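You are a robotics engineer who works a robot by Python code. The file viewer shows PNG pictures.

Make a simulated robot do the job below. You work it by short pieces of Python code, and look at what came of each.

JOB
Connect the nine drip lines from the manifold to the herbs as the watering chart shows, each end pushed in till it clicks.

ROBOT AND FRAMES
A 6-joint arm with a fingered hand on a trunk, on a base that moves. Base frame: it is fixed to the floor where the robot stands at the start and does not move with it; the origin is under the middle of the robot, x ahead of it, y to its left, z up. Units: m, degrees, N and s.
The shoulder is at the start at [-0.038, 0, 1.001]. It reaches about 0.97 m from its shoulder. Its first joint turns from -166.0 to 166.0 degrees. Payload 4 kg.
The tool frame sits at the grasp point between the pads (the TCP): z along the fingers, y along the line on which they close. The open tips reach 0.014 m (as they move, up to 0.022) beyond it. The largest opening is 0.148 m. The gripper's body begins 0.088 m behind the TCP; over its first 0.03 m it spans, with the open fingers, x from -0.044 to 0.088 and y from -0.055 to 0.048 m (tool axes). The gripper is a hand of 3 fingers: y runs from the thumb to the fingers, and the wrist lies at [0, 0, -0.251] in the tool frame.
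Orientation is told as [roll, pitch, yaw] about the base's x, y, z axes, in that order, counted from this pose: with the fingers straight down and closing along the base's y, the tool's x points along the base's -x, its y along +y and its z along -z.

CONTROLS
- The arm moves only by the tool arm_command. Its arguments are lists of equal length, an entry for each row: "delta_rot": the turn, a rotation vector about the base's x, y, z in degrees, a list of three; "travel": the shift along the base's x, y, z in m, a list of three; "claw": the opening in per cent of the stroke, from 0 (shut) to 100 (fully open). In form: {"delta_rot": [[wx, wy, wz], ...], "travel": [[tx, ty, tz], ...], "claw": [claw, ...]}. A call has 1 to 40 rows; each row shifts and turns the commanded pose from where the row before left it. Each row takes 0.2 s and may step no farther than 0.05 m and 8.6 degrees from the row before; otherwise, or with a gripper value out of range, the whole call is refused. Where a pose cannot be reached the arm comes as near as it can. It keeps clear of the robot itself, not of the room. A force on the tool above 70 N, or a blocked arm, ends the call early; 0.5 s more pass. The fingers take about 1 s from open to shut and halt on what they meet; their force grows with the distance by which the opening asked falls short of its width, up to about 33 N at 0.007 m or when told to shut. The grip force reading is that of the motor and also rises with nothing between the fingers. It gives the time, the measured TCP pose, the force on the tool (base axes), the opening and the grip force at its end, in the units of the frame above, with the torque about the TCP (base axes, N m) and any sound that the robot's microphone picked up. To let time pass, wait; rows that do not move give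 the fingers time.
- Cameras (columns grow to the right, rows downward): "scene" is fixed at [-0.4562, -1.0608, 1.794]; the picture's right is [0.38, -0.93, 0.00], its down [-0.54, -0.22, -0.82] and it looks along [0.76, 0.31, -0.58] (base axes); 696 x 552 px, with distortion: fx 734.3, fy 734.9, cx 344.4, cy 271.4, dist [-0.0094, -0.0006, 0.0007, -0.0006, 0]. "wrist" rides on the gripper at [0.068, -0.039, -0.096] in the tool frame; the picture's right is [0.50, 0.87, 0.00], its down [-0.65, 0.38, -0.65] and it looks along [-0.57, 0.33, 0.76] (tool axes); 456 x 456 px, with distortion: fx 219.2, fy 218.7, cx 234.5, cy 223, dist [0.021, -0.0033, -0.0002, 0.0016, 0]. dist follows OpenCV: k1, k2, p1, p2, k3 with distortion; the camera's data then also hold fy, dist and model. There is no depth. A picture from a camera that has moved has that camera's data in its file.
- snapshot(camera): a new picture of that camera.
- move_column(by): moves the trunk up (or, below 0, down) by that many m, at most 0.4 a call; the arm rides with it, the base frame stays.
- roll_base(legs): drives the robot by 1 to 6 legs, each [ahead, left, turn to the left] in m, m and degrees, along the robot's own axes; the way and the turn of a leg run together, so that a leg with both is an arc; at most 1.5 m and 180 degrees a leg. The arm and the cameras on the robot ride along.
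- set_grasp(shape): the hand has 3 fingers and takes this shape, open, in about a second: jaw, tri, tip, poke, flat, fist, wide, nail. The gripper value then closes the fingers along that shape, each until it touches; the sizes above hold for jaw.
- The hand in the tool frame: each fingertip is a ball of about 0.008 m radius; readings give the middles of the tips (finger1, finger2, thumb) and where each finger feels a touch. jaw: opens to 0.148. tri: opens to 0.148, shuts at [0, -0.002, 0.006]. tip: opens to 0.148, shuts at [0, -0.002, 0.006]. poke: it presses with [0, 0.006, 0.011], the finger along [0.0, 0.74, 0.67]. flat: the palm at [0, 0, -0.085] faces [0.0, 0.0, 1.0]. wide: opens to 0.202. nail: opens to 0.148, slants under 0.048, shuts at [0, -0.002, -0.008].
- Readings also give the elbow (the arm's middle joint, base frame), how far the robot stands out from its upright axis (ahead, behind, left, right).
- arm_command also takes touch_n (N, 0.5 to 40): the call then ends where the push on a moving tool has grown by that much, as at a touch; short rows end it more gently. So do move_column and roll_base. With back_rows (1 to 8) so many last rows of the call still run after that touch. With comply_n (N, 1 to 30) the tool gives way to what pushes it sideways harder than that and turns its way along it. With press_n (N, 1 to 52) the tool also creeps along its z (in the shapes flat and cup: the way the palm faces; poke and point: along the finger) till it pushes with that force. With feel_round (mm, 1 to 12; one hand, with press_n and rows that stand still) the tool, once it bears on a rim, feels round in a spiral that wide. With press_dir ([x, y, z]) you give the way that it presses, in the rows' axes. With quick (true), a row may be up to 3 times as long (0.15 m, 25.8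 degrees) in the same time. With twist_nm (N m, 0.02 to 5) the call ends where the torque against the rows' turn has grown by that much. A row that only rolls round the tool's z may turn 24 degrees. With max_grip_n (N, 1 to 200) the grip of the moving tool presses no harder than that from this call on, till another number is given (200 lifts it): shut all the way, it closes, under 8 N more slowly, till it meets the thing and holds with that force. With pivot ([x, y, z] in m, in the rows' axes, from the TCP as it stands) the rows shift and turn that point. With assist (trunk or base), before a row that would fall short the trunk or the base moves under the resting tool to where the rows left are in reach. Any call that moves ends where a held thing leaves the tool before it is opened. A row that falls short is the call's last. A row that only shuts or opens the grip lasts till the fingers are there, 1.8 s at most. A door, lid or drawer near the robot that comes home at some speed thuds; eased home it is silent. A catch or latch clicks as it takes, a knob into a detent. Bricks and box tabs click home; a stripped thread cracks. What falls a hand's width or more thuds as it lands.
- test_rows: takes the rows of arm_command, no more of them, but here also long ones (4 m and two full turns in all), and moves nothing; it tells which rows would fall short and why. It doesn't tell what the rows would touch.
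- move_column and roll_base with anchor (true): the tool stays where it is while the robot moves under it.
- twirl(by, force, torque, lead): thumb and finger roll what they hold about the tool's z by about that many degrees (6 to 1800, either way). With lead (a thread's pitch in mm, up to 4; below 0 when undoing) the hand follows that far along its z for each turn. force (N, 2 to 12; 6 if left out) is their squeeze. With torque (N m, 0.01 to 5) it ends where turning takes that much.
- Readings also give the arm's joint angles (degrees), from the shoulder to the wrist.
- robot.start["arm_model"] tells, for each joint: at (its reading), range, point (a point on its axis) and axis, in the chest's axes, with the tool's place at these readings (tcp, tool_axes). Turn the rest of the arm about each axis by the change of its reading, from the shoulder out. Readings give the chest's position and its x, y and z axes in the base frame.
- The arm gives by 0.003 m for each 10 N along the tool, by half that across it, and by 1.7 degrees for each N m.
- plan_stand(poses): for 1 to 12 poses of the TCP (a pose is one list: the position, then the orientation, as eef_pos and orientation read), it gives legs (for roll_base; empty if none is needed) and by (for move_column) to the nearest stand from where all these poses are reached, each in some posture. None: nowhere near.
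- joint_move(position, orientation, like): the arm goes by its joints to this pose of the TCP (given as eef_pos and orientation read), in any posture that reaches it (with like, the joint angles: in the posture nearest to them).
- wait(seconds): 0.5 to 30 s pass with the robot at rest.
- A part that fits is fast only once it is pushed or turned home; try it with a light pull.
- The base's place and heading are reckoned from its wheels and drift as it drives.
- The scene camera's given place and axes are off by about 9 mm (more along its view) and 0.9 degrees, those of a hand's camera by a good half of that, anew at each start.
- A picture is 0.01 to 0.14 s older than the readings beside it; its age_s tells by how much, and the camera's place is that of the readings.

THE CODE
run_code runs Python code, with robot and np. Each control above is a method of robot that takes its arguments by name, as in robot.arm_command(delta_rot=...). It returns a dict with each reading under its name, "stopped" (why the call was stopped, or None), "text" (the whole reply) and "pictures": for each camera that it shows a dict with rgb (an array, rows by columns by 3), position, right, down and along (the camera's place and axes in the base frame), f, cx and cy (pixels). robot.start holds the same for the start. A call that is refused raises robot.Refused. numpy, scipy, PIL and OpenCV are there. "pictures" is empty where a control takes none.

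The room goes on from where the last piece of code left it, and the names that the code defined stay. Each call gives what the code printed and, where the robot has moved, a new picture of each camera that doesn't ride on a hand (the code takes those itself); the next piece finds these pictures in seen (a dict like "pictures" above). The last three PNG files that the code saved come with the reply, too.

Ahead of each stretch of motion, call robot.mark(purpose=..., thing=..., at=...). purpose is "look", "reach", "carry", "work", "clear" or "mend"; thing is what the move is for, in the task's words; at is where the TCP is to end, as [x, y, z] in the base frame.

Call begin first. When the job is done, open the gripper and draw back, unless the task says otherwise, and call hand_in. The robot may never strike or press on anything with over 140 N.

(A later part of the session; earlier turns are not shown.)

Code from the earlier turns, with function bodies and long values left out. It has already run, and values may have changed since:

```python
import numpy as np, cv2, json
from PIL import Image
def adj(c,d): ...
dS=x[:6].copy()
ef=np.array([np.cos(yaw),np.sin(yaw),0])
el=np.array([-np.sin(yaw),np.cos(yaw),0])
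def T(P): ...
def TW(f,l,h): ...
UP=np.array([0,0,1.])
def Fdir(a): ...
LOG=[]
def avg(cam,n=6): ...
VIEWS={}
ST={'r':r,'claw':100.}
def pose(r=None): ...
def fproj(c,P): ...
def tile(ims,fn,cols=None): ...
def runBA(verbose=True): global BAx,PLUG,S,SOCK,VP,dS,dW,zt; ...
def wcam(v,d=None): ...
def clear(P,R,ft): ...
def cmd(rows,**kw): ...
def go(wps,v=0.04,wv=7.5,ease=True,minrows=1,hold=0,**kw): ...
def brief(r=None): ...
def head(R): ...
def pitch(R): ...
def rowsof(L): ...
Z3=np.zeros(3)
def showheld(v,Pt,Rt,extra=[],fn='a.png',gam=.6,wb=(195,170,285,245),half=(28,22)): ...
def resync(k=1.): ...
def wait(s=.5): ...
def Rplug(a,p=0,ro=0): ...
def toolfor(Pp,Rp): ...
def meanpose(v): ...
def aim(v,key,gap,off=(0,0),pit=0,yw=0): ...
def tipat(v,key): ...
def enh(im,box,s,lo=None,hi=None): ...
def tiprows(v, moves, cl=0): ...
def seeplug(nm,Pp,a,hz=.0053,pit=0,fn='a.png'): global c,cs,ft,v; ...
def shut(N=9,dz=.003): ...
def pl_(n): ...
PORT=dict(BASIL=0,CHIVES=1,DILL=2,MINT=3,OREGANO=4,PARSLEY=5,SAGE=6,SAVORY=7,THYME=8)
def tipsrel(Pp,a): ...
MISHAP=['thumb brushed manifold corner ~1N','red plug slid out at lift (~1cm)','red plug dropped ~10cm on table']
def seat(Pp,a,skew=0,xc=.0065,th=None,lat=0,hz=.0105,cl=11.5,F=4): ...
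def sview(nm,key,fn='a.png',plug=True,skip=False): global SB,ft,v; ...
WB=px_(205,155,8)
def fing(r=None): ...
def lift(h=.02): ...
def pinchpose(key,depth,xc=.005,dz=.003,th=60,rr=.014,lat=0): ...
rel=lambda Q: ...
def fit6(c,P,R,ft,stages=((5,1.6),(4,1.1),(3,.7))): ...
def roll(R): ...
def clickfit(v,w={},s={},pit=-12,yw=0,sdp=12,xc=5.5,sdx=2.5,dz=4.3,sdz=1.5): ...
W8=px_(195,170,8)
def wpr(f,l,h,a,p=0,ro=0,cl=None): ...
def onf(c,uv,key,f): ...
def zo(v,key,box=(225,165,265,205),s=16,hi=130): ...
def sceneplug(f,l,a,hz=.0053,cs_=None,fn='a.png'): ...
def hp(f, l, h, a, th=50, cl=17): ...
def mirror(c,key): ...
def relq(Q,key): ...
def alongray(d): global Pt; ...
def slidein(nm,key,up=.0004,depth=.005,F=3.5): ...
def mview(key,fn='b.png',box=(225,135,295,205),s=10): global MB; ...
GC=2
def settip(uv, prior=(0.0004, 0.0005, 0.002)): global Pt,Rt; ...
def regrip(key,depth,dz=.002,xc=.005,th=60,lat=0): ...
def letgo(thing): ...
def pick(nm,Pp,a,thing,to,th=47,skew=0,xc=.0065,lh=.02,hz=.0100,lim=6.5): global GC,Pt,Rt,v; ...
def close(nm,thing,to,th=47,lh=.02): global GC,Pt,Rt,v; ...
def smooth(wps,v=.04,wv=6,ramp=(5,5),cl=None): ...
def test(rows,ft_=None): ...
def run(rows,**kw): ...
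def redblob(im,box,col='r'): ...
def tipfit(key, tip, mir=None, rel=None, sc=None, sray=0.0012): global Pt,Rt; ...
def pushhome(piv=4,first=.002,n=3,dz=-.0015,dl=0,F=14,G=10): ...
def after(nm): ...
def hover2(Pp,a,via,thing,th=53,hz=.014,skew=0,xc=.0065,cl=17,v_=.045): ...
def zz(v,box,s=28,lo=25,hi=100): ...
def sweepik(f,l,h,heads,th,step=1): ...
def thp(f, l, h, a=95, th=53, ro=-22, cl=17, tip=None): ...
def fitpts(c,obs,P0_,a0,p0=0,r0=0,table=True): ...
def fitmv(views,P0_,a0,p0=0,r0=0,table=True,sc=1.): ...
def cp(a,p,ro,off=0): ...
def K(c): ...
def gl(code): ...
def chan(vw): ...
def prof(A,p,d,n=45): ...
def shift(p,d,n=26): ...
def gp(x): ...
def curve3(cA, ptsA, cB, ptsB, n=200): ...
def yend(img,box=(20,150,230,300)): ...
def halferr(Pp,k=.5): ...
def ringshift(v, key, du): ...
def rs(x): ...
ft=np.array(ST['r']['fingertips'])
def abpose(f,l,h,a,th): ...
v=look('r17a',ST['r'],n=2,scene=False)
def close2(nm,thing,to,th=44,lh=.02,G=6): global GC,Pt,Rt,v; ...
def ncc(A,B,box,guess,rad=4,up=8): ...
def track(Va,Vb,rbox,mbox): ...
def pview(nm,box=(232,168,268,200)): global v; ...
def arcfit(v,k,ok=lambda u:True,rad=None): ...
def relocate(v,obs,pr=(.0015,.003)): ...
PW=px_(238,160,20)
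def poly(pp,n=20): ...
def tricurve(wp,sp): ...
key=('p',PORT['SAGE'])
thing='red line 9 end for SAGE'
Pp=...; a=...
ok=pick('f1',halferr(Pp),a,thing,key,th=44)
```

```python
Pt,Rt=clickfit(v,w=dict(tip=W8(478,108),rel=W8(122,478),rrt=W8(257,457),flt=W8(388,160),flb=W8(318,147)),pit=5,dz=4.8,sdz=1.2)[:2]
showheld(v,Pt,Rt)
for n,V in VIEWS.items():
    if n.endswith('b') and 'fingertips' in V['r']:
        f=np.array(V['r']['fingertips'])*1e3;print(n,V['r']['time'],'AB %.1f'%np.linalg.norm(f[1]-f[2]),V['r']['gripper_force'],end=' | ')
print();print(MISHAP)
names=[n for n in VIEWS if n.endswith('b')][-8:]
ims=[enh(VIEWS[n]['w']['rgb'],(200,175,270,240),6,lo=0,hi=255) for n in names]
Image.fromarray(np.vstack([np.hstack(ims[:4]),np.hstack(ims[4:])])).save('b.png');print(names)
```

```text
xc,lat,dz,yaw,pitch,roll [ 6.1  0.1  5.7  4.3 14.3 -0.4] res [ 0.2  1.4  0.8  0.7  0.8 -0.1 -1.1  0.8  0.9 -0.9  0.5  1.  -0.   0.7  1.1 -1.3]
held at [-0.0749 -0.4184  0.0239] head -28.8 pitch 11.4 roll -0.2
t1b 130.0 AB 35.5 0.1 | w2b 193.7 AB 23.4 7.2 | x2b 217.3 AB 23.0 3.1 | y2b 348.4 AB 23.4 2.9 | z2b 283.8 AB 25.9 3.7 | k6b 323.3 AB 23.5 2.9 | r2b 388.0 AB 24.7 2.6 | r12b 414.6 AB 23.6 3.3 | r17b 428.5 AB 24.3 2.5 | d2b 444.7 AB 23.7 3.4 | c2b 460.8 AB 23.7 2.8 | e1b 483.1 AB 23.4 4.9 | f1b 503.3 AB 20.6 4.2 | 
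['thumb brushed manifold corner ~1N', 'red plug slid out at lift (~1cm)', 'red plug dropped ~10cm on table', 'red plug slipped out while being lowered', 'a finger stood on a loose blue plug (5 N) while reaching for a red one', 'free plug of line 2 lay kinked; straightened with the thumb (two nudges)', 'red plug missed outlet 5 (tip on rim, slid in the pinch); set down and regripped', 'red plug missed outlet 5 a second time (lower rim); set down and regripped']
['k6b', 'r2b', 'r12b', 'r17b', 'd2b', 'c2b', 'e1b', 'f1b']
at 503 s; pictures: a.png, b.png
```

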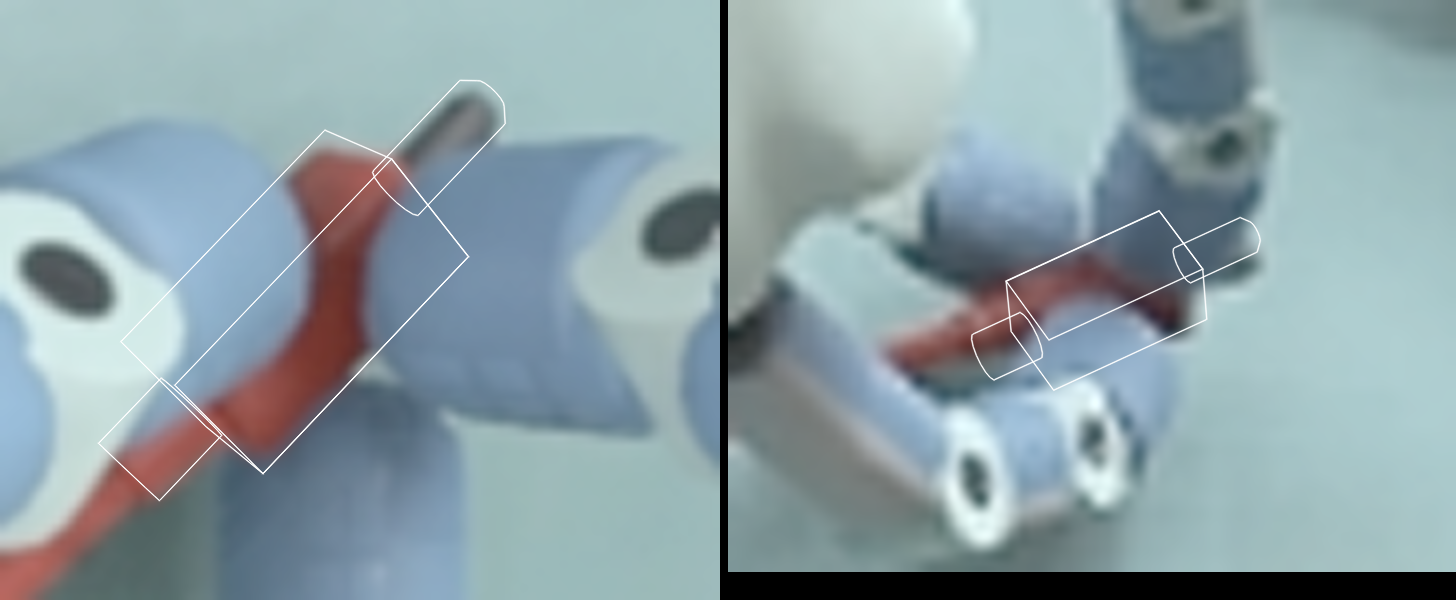

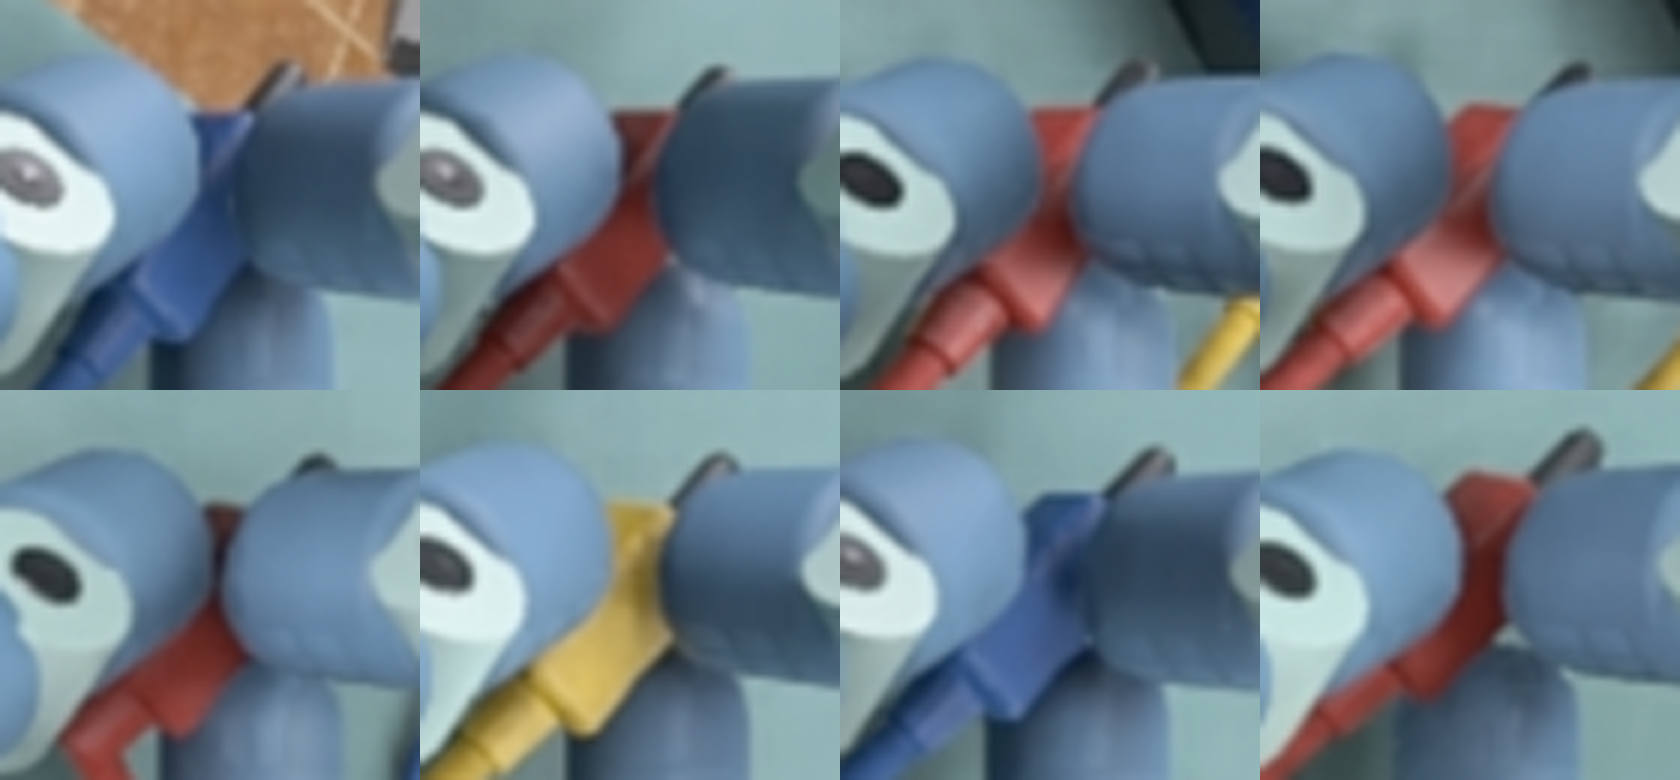

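```python
for L_ in LOG[-12:]:
    f=np.array(L_['fingertips'])*1e3;print(L_['time'],T(np.array(L_['eef_pos'])),'AB %.1f'%np.linalg.norm(f[1]-f[2]),L_['gripper_force'],L_['ft_force'])
```

```text
483.1 [-0.2208  0.3591  0.036 ] AB 23.4 4.9 [0.2, -0.6, -0.7]
487.0 [0.0153 0.3389 0.1199] AB 22.8 6.8 [-0.2, -0.1, -0.1]
488.2 [0.0193 0.34   0.1193] AB 22.8 6.3 [0.5, 0.1, -0.4]
489.8 [0.0264 0.3419 0.1185] AB 22.8 6.3 [-3.1, 1.2, 0.5]
490.9 [0.0289 0.34   0.1204] AB 21.6 10.0 [-7.7, 1.8, 1.3]
492.1 [0.0359 0.3406 0.1191] AB 21.6 11.6 [-11.5, 2.9, 2.1]
493.6 [0.0216 0.3391 0.1176] AB 30.8 0.1 [-0.1, -0.7, -0.3]
498.5 [-0.0829 -0.4137  0.0334] AB 34.4 0.0 [0.0, 0.5, 0.3]
499.7 [-0.0798 -0.4175  0.0205] AB 24.0 8.7 [-0.4, 0.0, 0.4]
500.9 [-0.0795 -0.4188  0.019 ] AB 25.8 2.2 [0.5, 0.5, 3.9]
502.0 [-0.0791 -0.416   0.0177] AB 23.3 4.9 [0.4, 1.3, 6.8]
503.3 [-0.0805 -0.4163  0.0368] AB 20.6 4.2 [0.6, -0.4, -0.4]
at 503 s; pictures: none, as the robot has not moved
```

```python
MISHAP.append('red plug for SAGE held only by its top edges; set down from 2 cm and regripped')
robot.mark(purpose='mend',thing=thing,at=list(pose(ST['r'])[0]-UP*.017))
r=cmd(rowsof([(-UP*.005,GC),(-UP*.006,GC),(-UP*.004,GC),(-UP*.0012,8),(Z3,14),(Z3,14)]));brief();fing()
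Pp,a=seeplug('f2',Pp,a);tipsrel(Pp,a)
```

```text
t 505.2 T [-0.0812 -0.416   0.019 ] err mm [-0.8  3.2 -1.6] F(f,l,z) [ 0.3 -0.6  1.7] open 0.0207 grip 0.3 stop None
   fingertips: [[0.0107, 0.0064, 0.0027], [-0.012, 0.008, 0.0045], [-0.0002, -0.0154, 0.0054]] | touch: [-, -, [-0.0051, -0.0169, 0.0135]] | joint angles: [40.1, 55.4, 0.0, 99.9, -19.7, -25.0, 76.3]
   r [12.5 14.4 15.4] z [2.7 4.5 5.4] AB 26.2 heights [25.8 11.1  9.9]
plug [-0.0757 -0.418   0.0053] head -30.6 e 8.6 shift [1.3 2.  0. ]
tips rel plug [[5.9, -2.2, 19.7], [-6.9, -14.1, 5.1], [-6.1, 12.1, 3.9]]
at 505 s; pictures: scene, a.png
```

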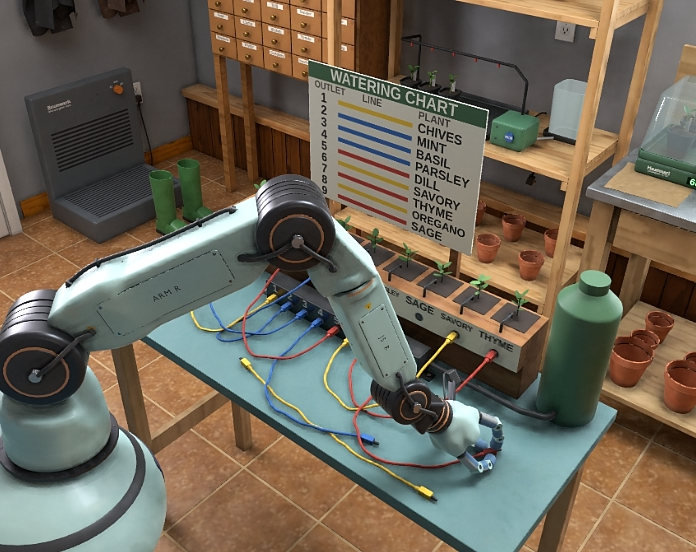

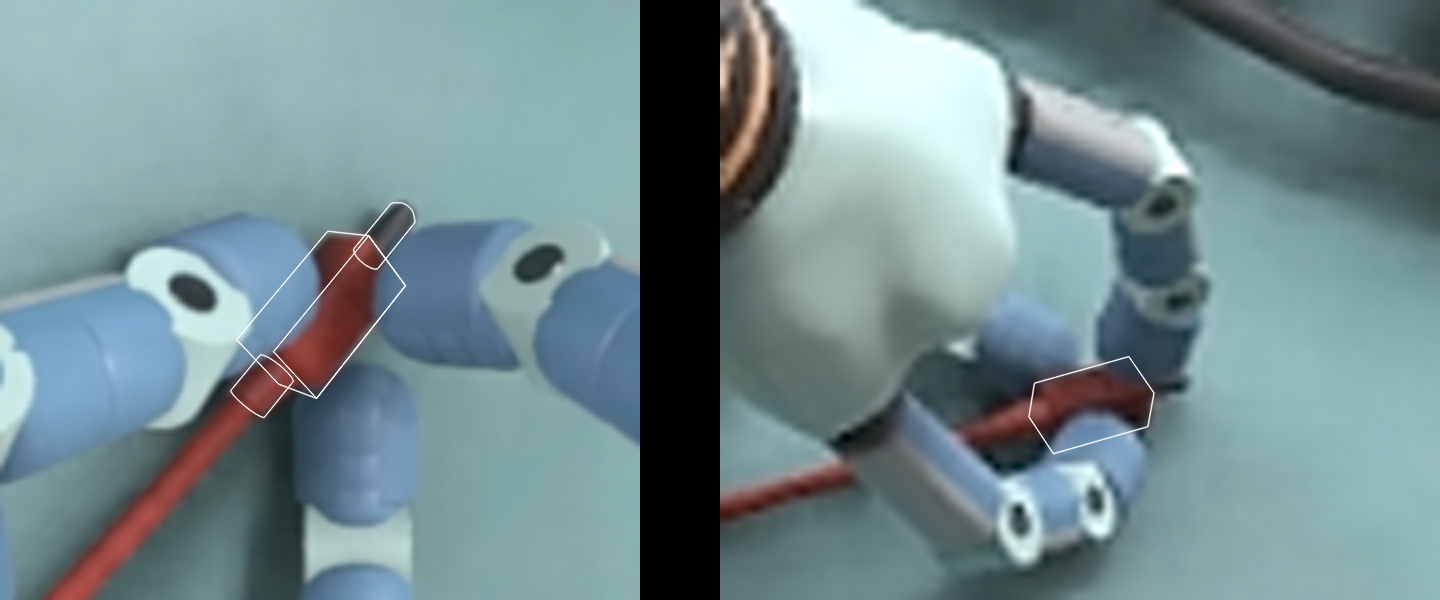

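```python
r=cmd(rowsof([(Fdir(a)*.0013-UP*.0005,14)]))
close('f3',thing,key,44)
```

```text
t 507.1 T [-0.0781 -0.4169  0.0188] err mm [1.  2.4 0.9] F(f,l,z) [0.5 0.9 4.2] open 0.0119 grip 4.8 stop None
   fingertips: [[0.0079, 0.0043, 0.0025], [-0.011, 0.0087, 0.0052], [0.0001, -0.0109, 0.0046]] | touch: [[0.0034, 0.007, 0.0116], [-0.008, 0.0032, 0.0047], [-0.0028, -0.0088, 0.0082]] | joint angles: [40.0, 55.7, 0.0, 99.5, -19.5, -25.1, 76.2]
   r [ 9.  14.  10.9] z [2.5 5.2 4.6] AB 22.5 heights [23.3 11.3 11.9]
t 508.3 T [-0.0799 -0.4186  0.035 ] err mm [-1.3  1.3 -2.9] F(f,l,z) [ 0.5  0.5 -0.1] open 0.0121 grip 3.0 stop None
   fingertips: [[0.0071, 0.0036, 0.0042], [-0.0127, 0.0074, 0.0046], [0.0003, -0.0131, 0.0051]] | touch: [-, [-0.0095, 0.0023, 0.0051], [-0.0027, -0.0083, 0.0051]] | joint angles: [40.4, 53.3, 0.0, 100.6, -21.2, -23.7, 77.7]
   r [ 7.9 14.7 13.1] z [4.2 4.6 5.1] AB 24.3 heights [37.5 26.4 27.2]
fit e 10.0 [0.4198 0.4335] in hand [ 8.3 -1.1 -2.4] rpy [-3.4 -5.5  0.5] tips [  4.2  -0.   15.5  -7.2 -12.2   4.2  -5.7  12.    6.3]
held at [-0.0755 -0.4219  0.0218] head -32.3 pitch 2.6 roll -3.5
at 508 s; pictures: scene, a.png
```

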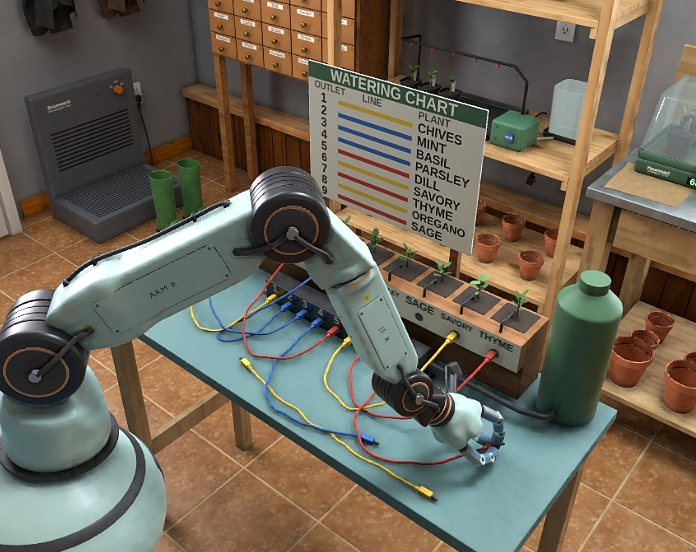

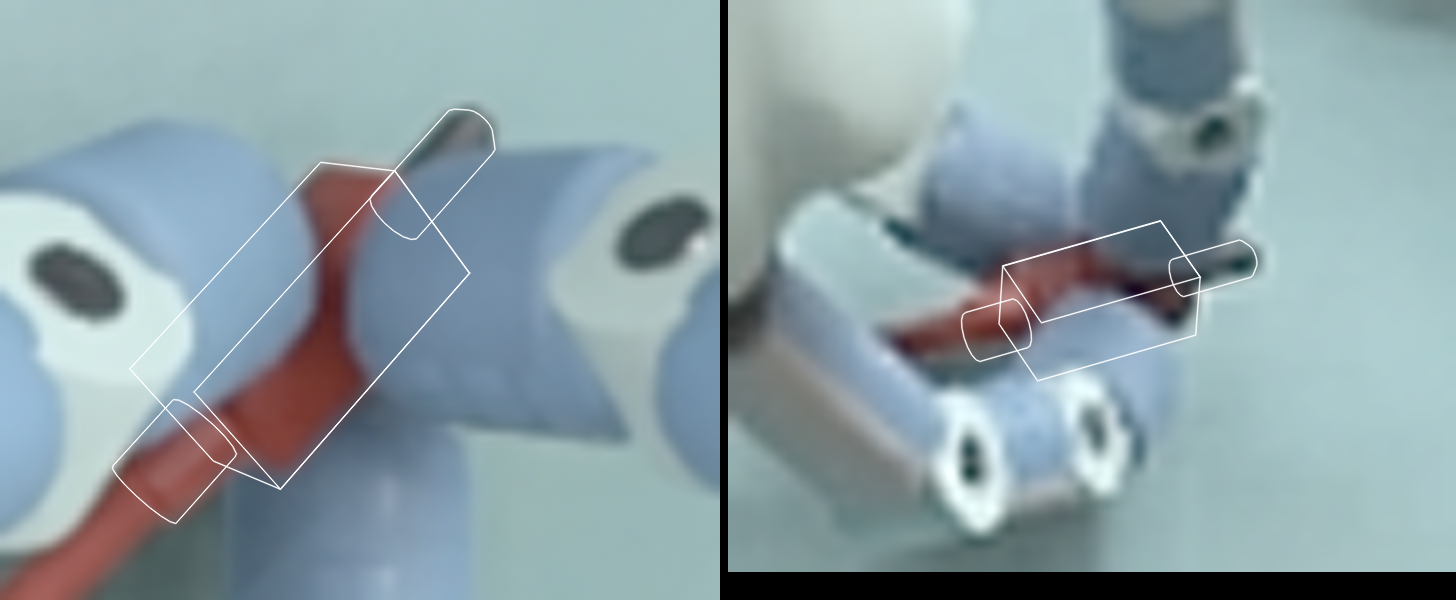

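```python
Pt,Rt=clickfit(v,w=dict(tip=W8(477,121),rel=W8(143,497),rrt=W8(277,473),flt=W8(393,175),flb=W8(320,168)),pit=4,dz=5.2,sdz=.7)[:2]
resync();S=T(SOCK[key]);print(S)
rows=smooth([wpr(-.085,-.41,.07,-28,5),wpr(-.08,-.33,.118,-15,3),wpr(-.05,-.205,.115,-3,3),wpr(-.015,S[1]-.002,S[2]+.001,0,3),wpr(S[0]-.032,S[1],S[2],0,3)],.026,cl=GC)
if test(rows):
    robot.mark(purpose='carry',thing=thing,at=list(toolfor(TW(S[0]-.032,S[1],S[2]),Rplug(0,3))[0]));run(rows,max_grip_n=6.5);pview('f4',box=(238,160,274,192))
```

```text
xc,lat,dz,yaw,pitch,roll [ 5.5 -0.2  5.4  4.8 10.9 -2.1] res [-0.   0.9  0.3  0.8  0.6 -0.3 -1.   0.9  0.6 -0.5  0.3  1.1 -0.   0.2  1.2 -1.6]
[ 0.0517 -0.1696  0.1075]
rows 18 min [ 20.  33.   0. 101. -58. -23.  78.] max [ 41.  53.   0. 118. -22. -15. 107.] step 8.0 {'table': (21.1, 'f22', 1), 'planter': (15.5, 'f11', 18), 'plants': (22.0, 'f10', 18)}
every row is in reach
t 512.3 T [ 0.0155 -0.1686  0.1212] err mm [0.3 0.5 0.5] F(f,l,z) [-0.3  0.3  0.2] open 0.0121 grip 2.7 stop None
   fingertips: [[0.008, 0.0039, 0.0041], [-0.0127, 0.0074, 0.0046], [-0.0002, -0.0131, 0.0065]] | touch: [-, [-0.0084, 0.0016, 0.0056], [-0.0027, -0.009, 0.0067]] | joint angles: [19.9, 38.4, 0.0, 106.7, -57.8, -14.9, 108.0]
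   r [ 8.9 14.7 13.1] z [4.1 4.6 6.5] AB 24.1 heights [123.6 112.5 112.4]
located by 2 rings: shift [-0.2  0.   0.6] sd [0.2 0.2 0.3] rot [ 0.03 -0.01 -0.06] res 0.2
tip from socket (f,l,h) mm [-10.1  -0.6   1.8]
at 516 s; pictures: scene, a.png, b.png
```

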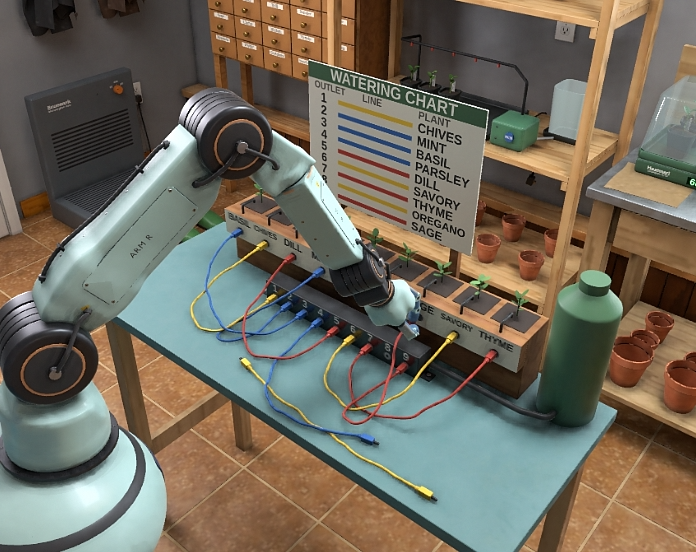

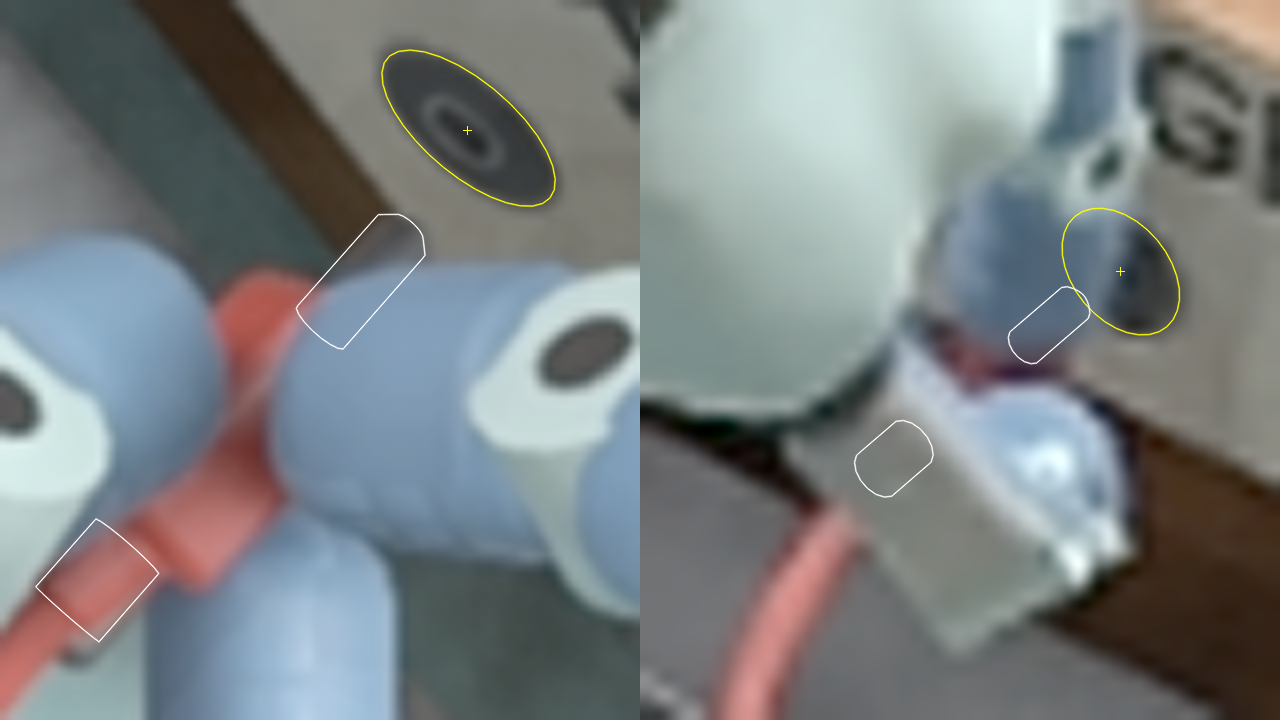

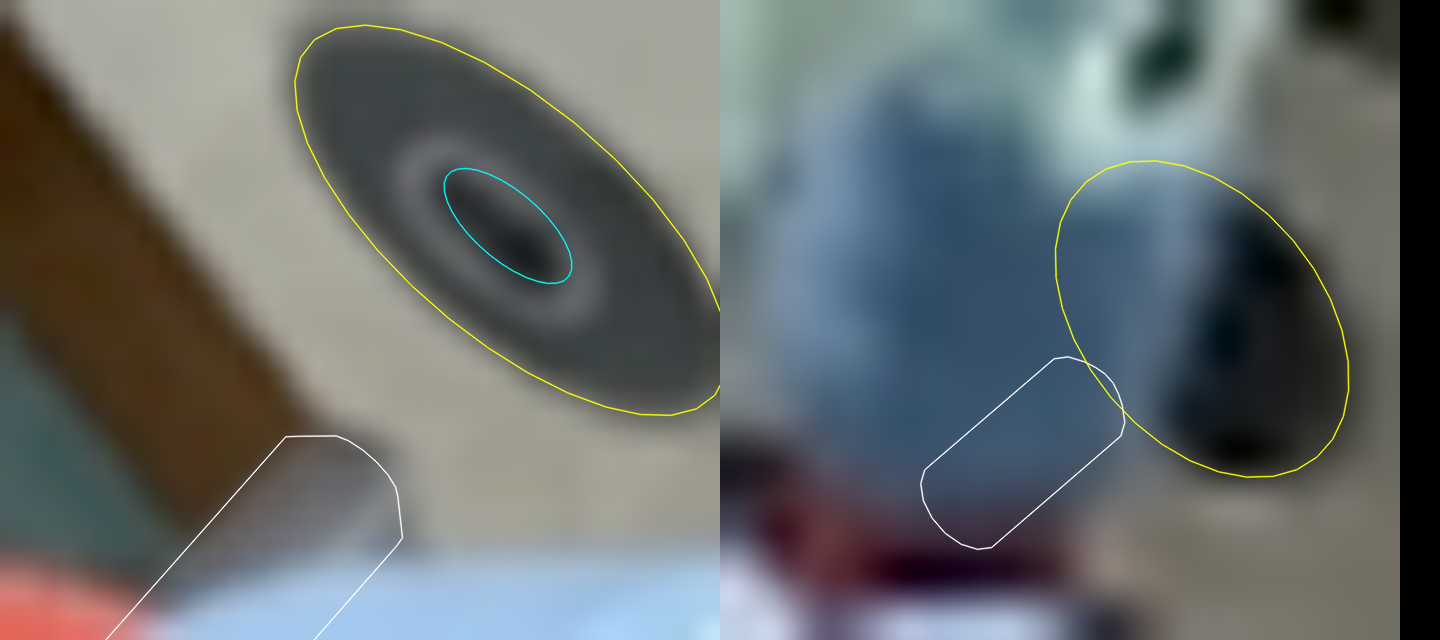

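```python
Pt,Rt=clickfit(v,w=dict(tip=PW(366,470),rel=WB(62,615),rrt=WB(200,588),flb=WB(248,273),flt=WB(314,285)),pit=8,dz=5.2,sdz=.7)[:2]
tipat(v,key);alongray(.0005);tipat(v,key);P,R=meanpose(v);print(head(R@Rt),pitch(R@Rt))
w=aim(v,key,.003,pit=5)
robot.mark(purpose='work',thing='red line 9 end into SAGE',at=list(w[0]+ef*.013))
go([(w[0],w[1],GC)],v=.004,wv=3);brief();fing();pview('f5',box=(238,164,274,196))
```

```text
xc,lat,dz,yaw,pitch,roll [ 5.4 -0.1  5.1  7.5 15.4 -3. ] res [-0.1  1.1 -0.1  1.2  0.6 -0.5 -1.6  1.   1.3 -1.5  0.2  0.8  1.2 -1.2  0.1  0.9]
tip from socket (f,l,h) mm [-9.6  0.7  3.8]
tip from socket (f,l,h) mm [-9.5  0.4  3.4]
2.1670756463434317 7.344902895012685
t 517.3 T [ 0.0226 -0.1679  0.1188] err mm [0.5 0.6 0.4] F(f,l,z) [ 0.   0.  -0.1] open 0.0119 grip 3.5 stop None
   fingertips: [[0.008, 0.0039, 0.0041], [-0.0114, 0.007, 0.0059], [-0.0002, -0.0131, 0.0065]] | touch: [-, [-0.0103, 0.0016, 0.0052], [-0.0029, -0.0082, 0.0061]] | joint angles: [18.6, 39.0, 0.0, 104.1, -65.5, -10.7, 118.5]
   r [ 8.9 13.4 13.1] z [4.1 5.9 6.5] AB 23.0 heights [120.8 109.9 110. ]
located by 2 rings: shift [ 0.3 -0.4  2.2] sd [0.2 0.1 0.3] rot [ 0.02 -0.02 -0.07] res 0.3
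tip from socket (f,l,h) mm [-2.2  0.2  0.9]
at 518 s; pictures: scene, a.png, b.png
```

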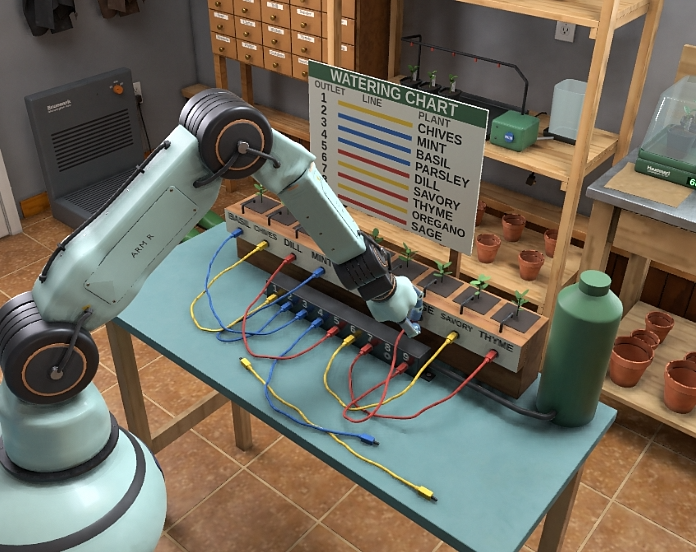

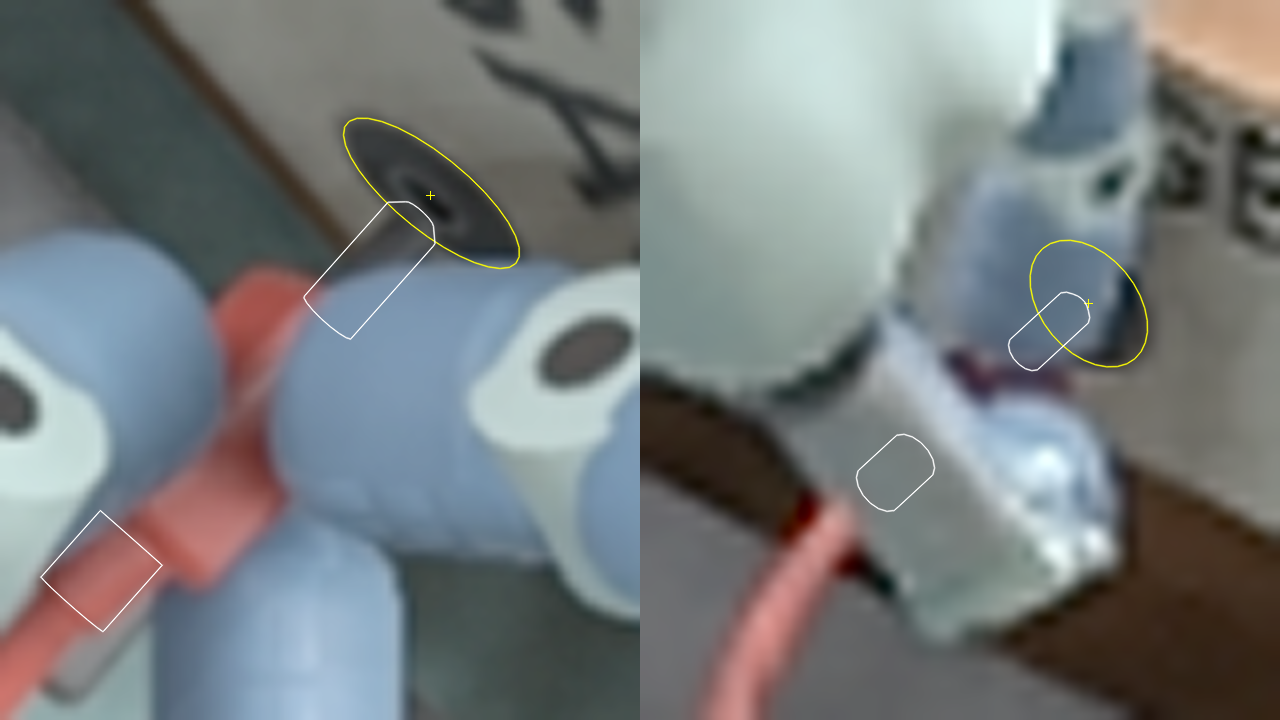

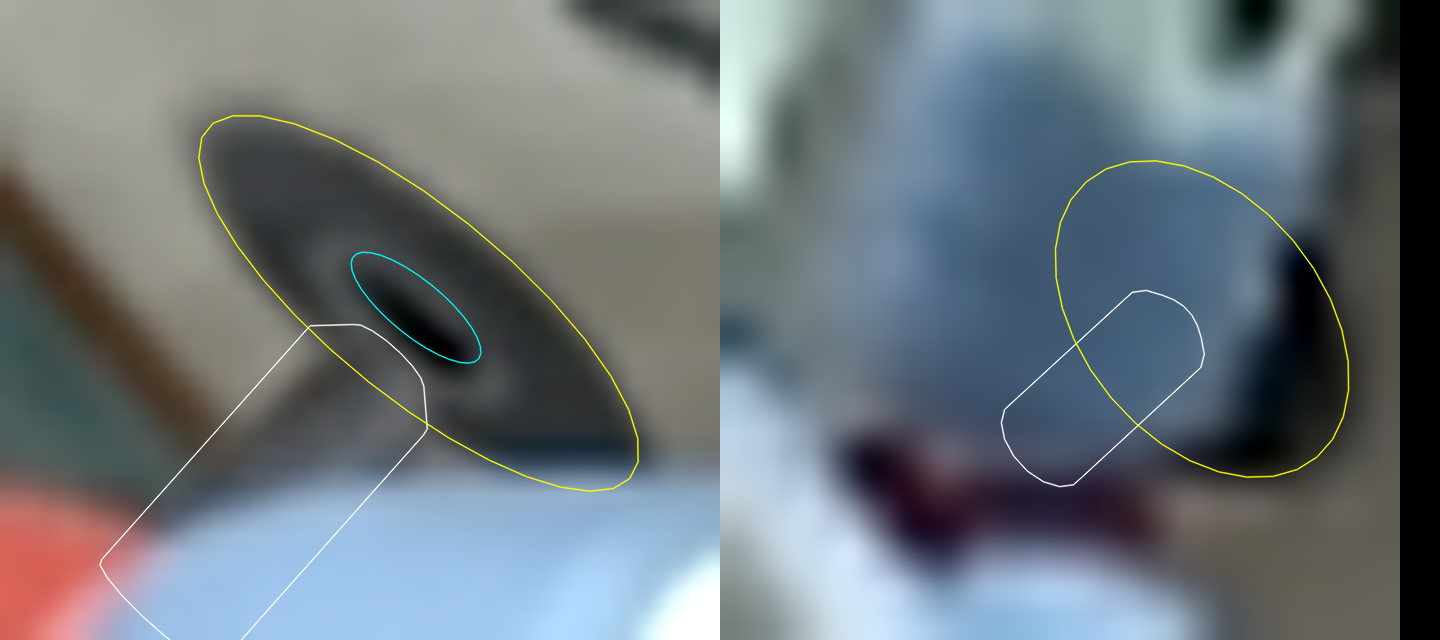

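```python
P,R=meanpose(v);print(clear(P,R,ft))
r=cmd(rowsof([(ef*.0013-UP*.0004,GC),(ef*.0013-UP*.0002,GC),(ef*.0013,GC),(ef*.0013,GC)]),touch_n=3);brief();fing()
pview('f6',box=(236,168,272,200));P,R=meanpose(v);print(clear(P,R,ft))
```

```text
{'planter': (np.float64(6.8), 'f11'), 'plants': (np.float64(12.3), 'f10')}
t 519.5 T [ 0.0247 -0.168   0.1189] err mm [0. 0. 0.] F(f,l,z) [-1.3  1.4  0.3] open 0.0105 grip 3.2 stop stopped in row 4: the force on the tool changed by as much as was asked; the commanded pose now lies on the row's line, as far along as the tool got
   fingertips: [[0.0061, 0.0033, 0.0043], [-0.012, 0.0066, 0.0047], [-0.0002, -0.0131, 0.0065]] | touch: [[0.002, 0.0058, 0.0125], [-0.0087, 0.0018, 0.0043], [-0.0027, -0.0082, 0.0059]] | joint angles: [18.4, 39.2, 0.0, 103.5, -66.8, -10.5, 119.9] | stopped in row 4: the force on the tool changed by as much as was asked; the commanded pose now lies on the row's line, as far along as the tool got
   r [ 6.9 13.7 13.1] z [4.3 4.7 6.5] AB 23.0 heights [119.6 110.5 110.1]
located by 1 rings: shift [0.5 0.  0.2] sd [0.6 0.2 1.4] rot [ 0.   -0.   -0.01] res 0.0
tip from socket (f,l,h) mm [1.2 0.7 0. ]
{'planter': (np.float64(4.4), 'f11'), 'plants': (np.float64(9.7), 'f10')}
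at 529 s; pictures: scene, a.png, b.png
```

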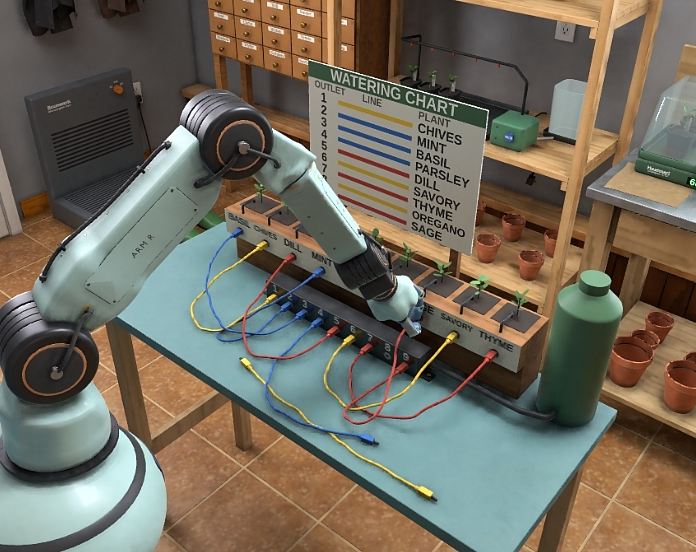

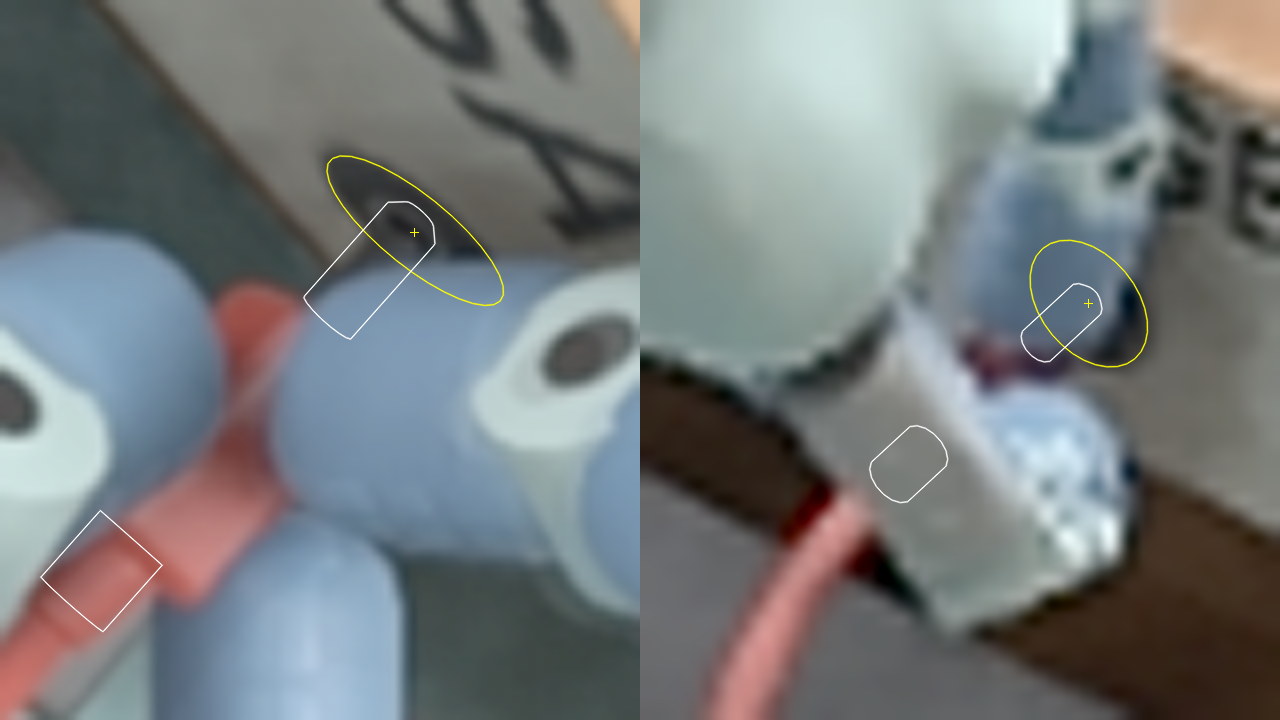

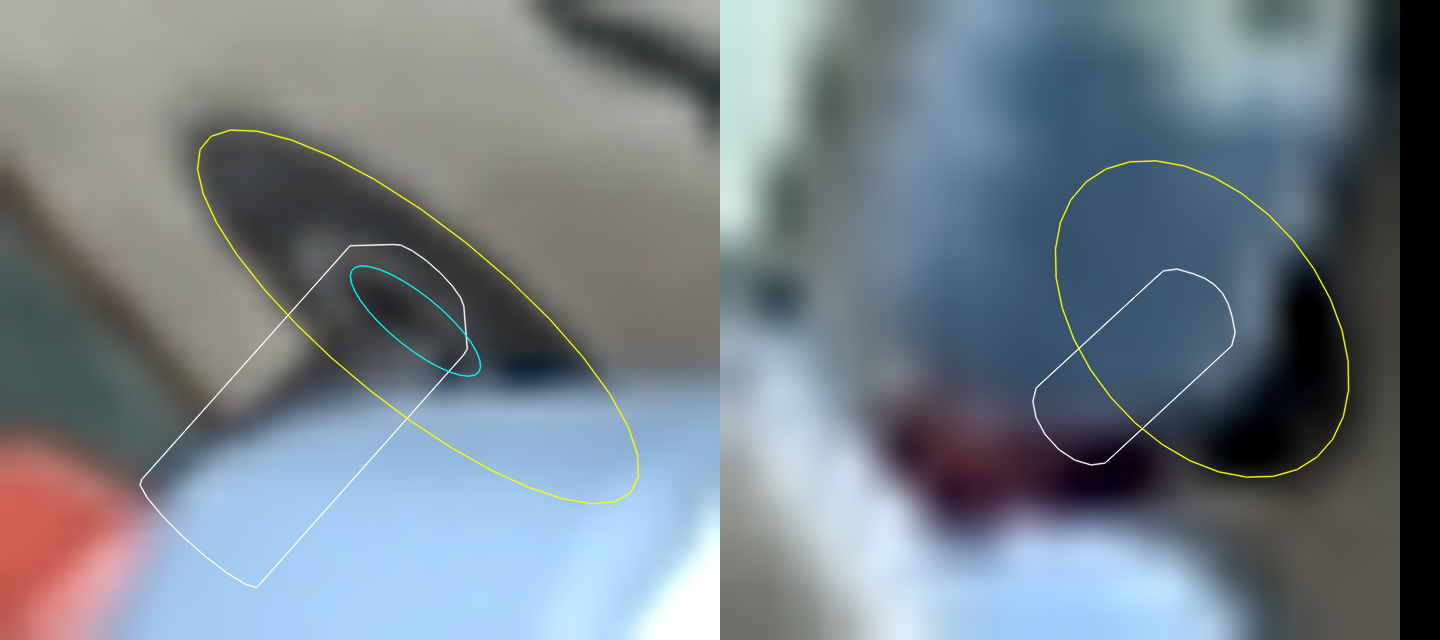

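```python
v['w']=avg('wrist',24)
cc=wcam(v);u0=fproj(cc,SOCK[key])[0];print(u0,[(fproj(cc,SOCK[key]+d*.001)[0]-u0).round(2) for d in(ef,el,UP)])
box=(244,170,268,192)
tile([zz(VIEWS['f5'],box,30,35,120),zz(v,box,30,35,120)],'a.png')
tile([enh(VIEWS[n]['w']['rgb'],(205,175,265,240),11,lo=20,hi=230) for n in('f5','f6')],'b.png')
for b in((228,186,246,200),(212,214,236,236)): print(ncc(VIEWS['f5']['w']['rgb'],v['w']['rgb'],b,np.array([-1.,1.5]),3))
print(np.c_[ef,el,UP].T@np.array(wait(0.5)['mean force']) if False else ST['r']['ft_force'])
```

```text
[256.2625 183.5733] [array([ 0.95, -1.18]), array([-0.87, -1.05]), array([0.91, 0.2 ])]
(array([0., 1.]), 0.95)
(array([-1.25 ,  1.125]), 0.95)
[-0.8, 1.7, 0.3]
at 529 s; pictures: a.png, b.png
```

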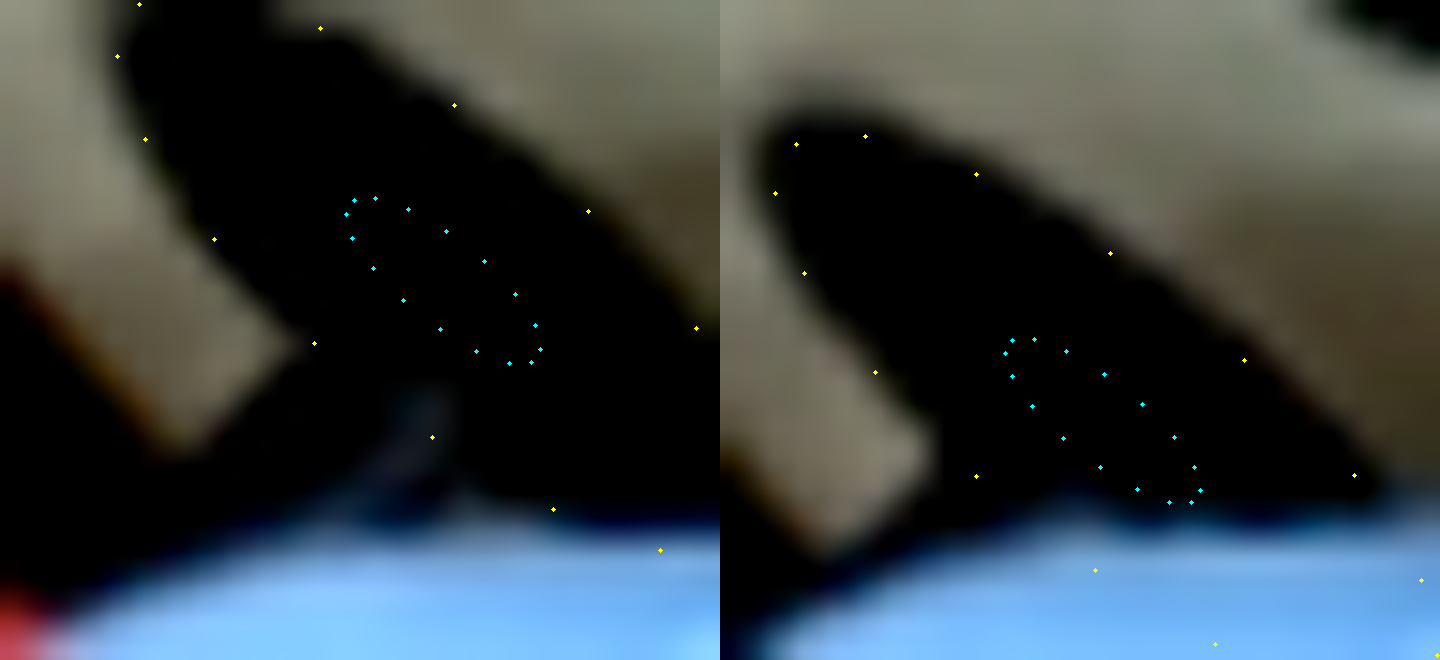

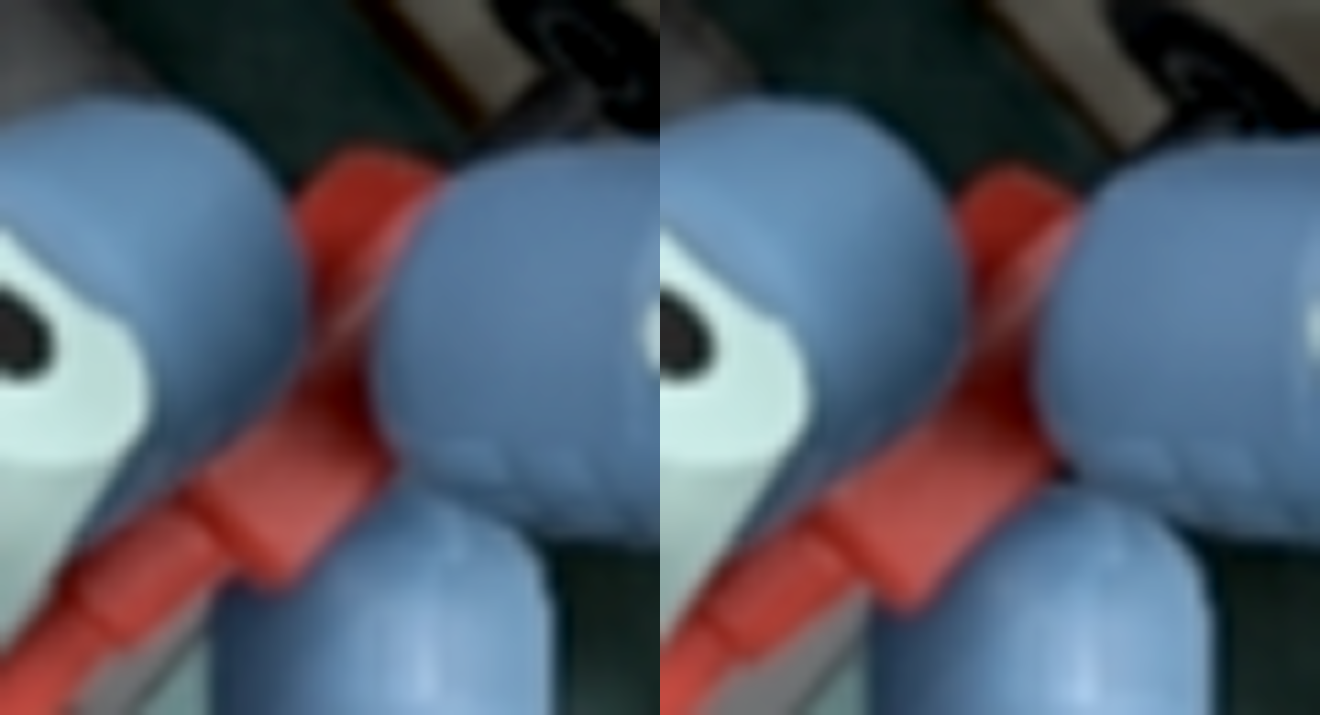

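```python
print(v['w']['rgb'][178:190,250:262].mean(2).round().astype(int))
tile([zz(VIEWS['f5'],box,30,5,50),zz(v,box,30,5,50)],'a.png')
```

```text
[[18 19 19 19 18 20 26 41 51 53 52 51]
 [19 24 24 22 19 17 17 23 33 43 50 52]
 [23 34 33 28 25 21 17 17 19 27 40 49]
 [22 34 31 25 24 26 22 18 17 18 24 36]
 [23 24 28 21 14 16 21 20 19 17 17 21]
 [36 24 27 27 16 11 15 22 24 19 17 16]
 [56 32 21 21 20 19 18 20 23 22 16 15]
 [58 33 19 21 24 28 29 26 19 22 18 14]
 [40 24 22 26 32 37 36 28 18 26 25 15]
 [27 29 31 38 47 52 53 46 42 49 47 41]
 [41 50 56 63 71 79 81 79 79 83 84 83]
 [71 79 84 86 87 88 88 87 87 88 87 88]]
at 529 s; pictures: a.png
```

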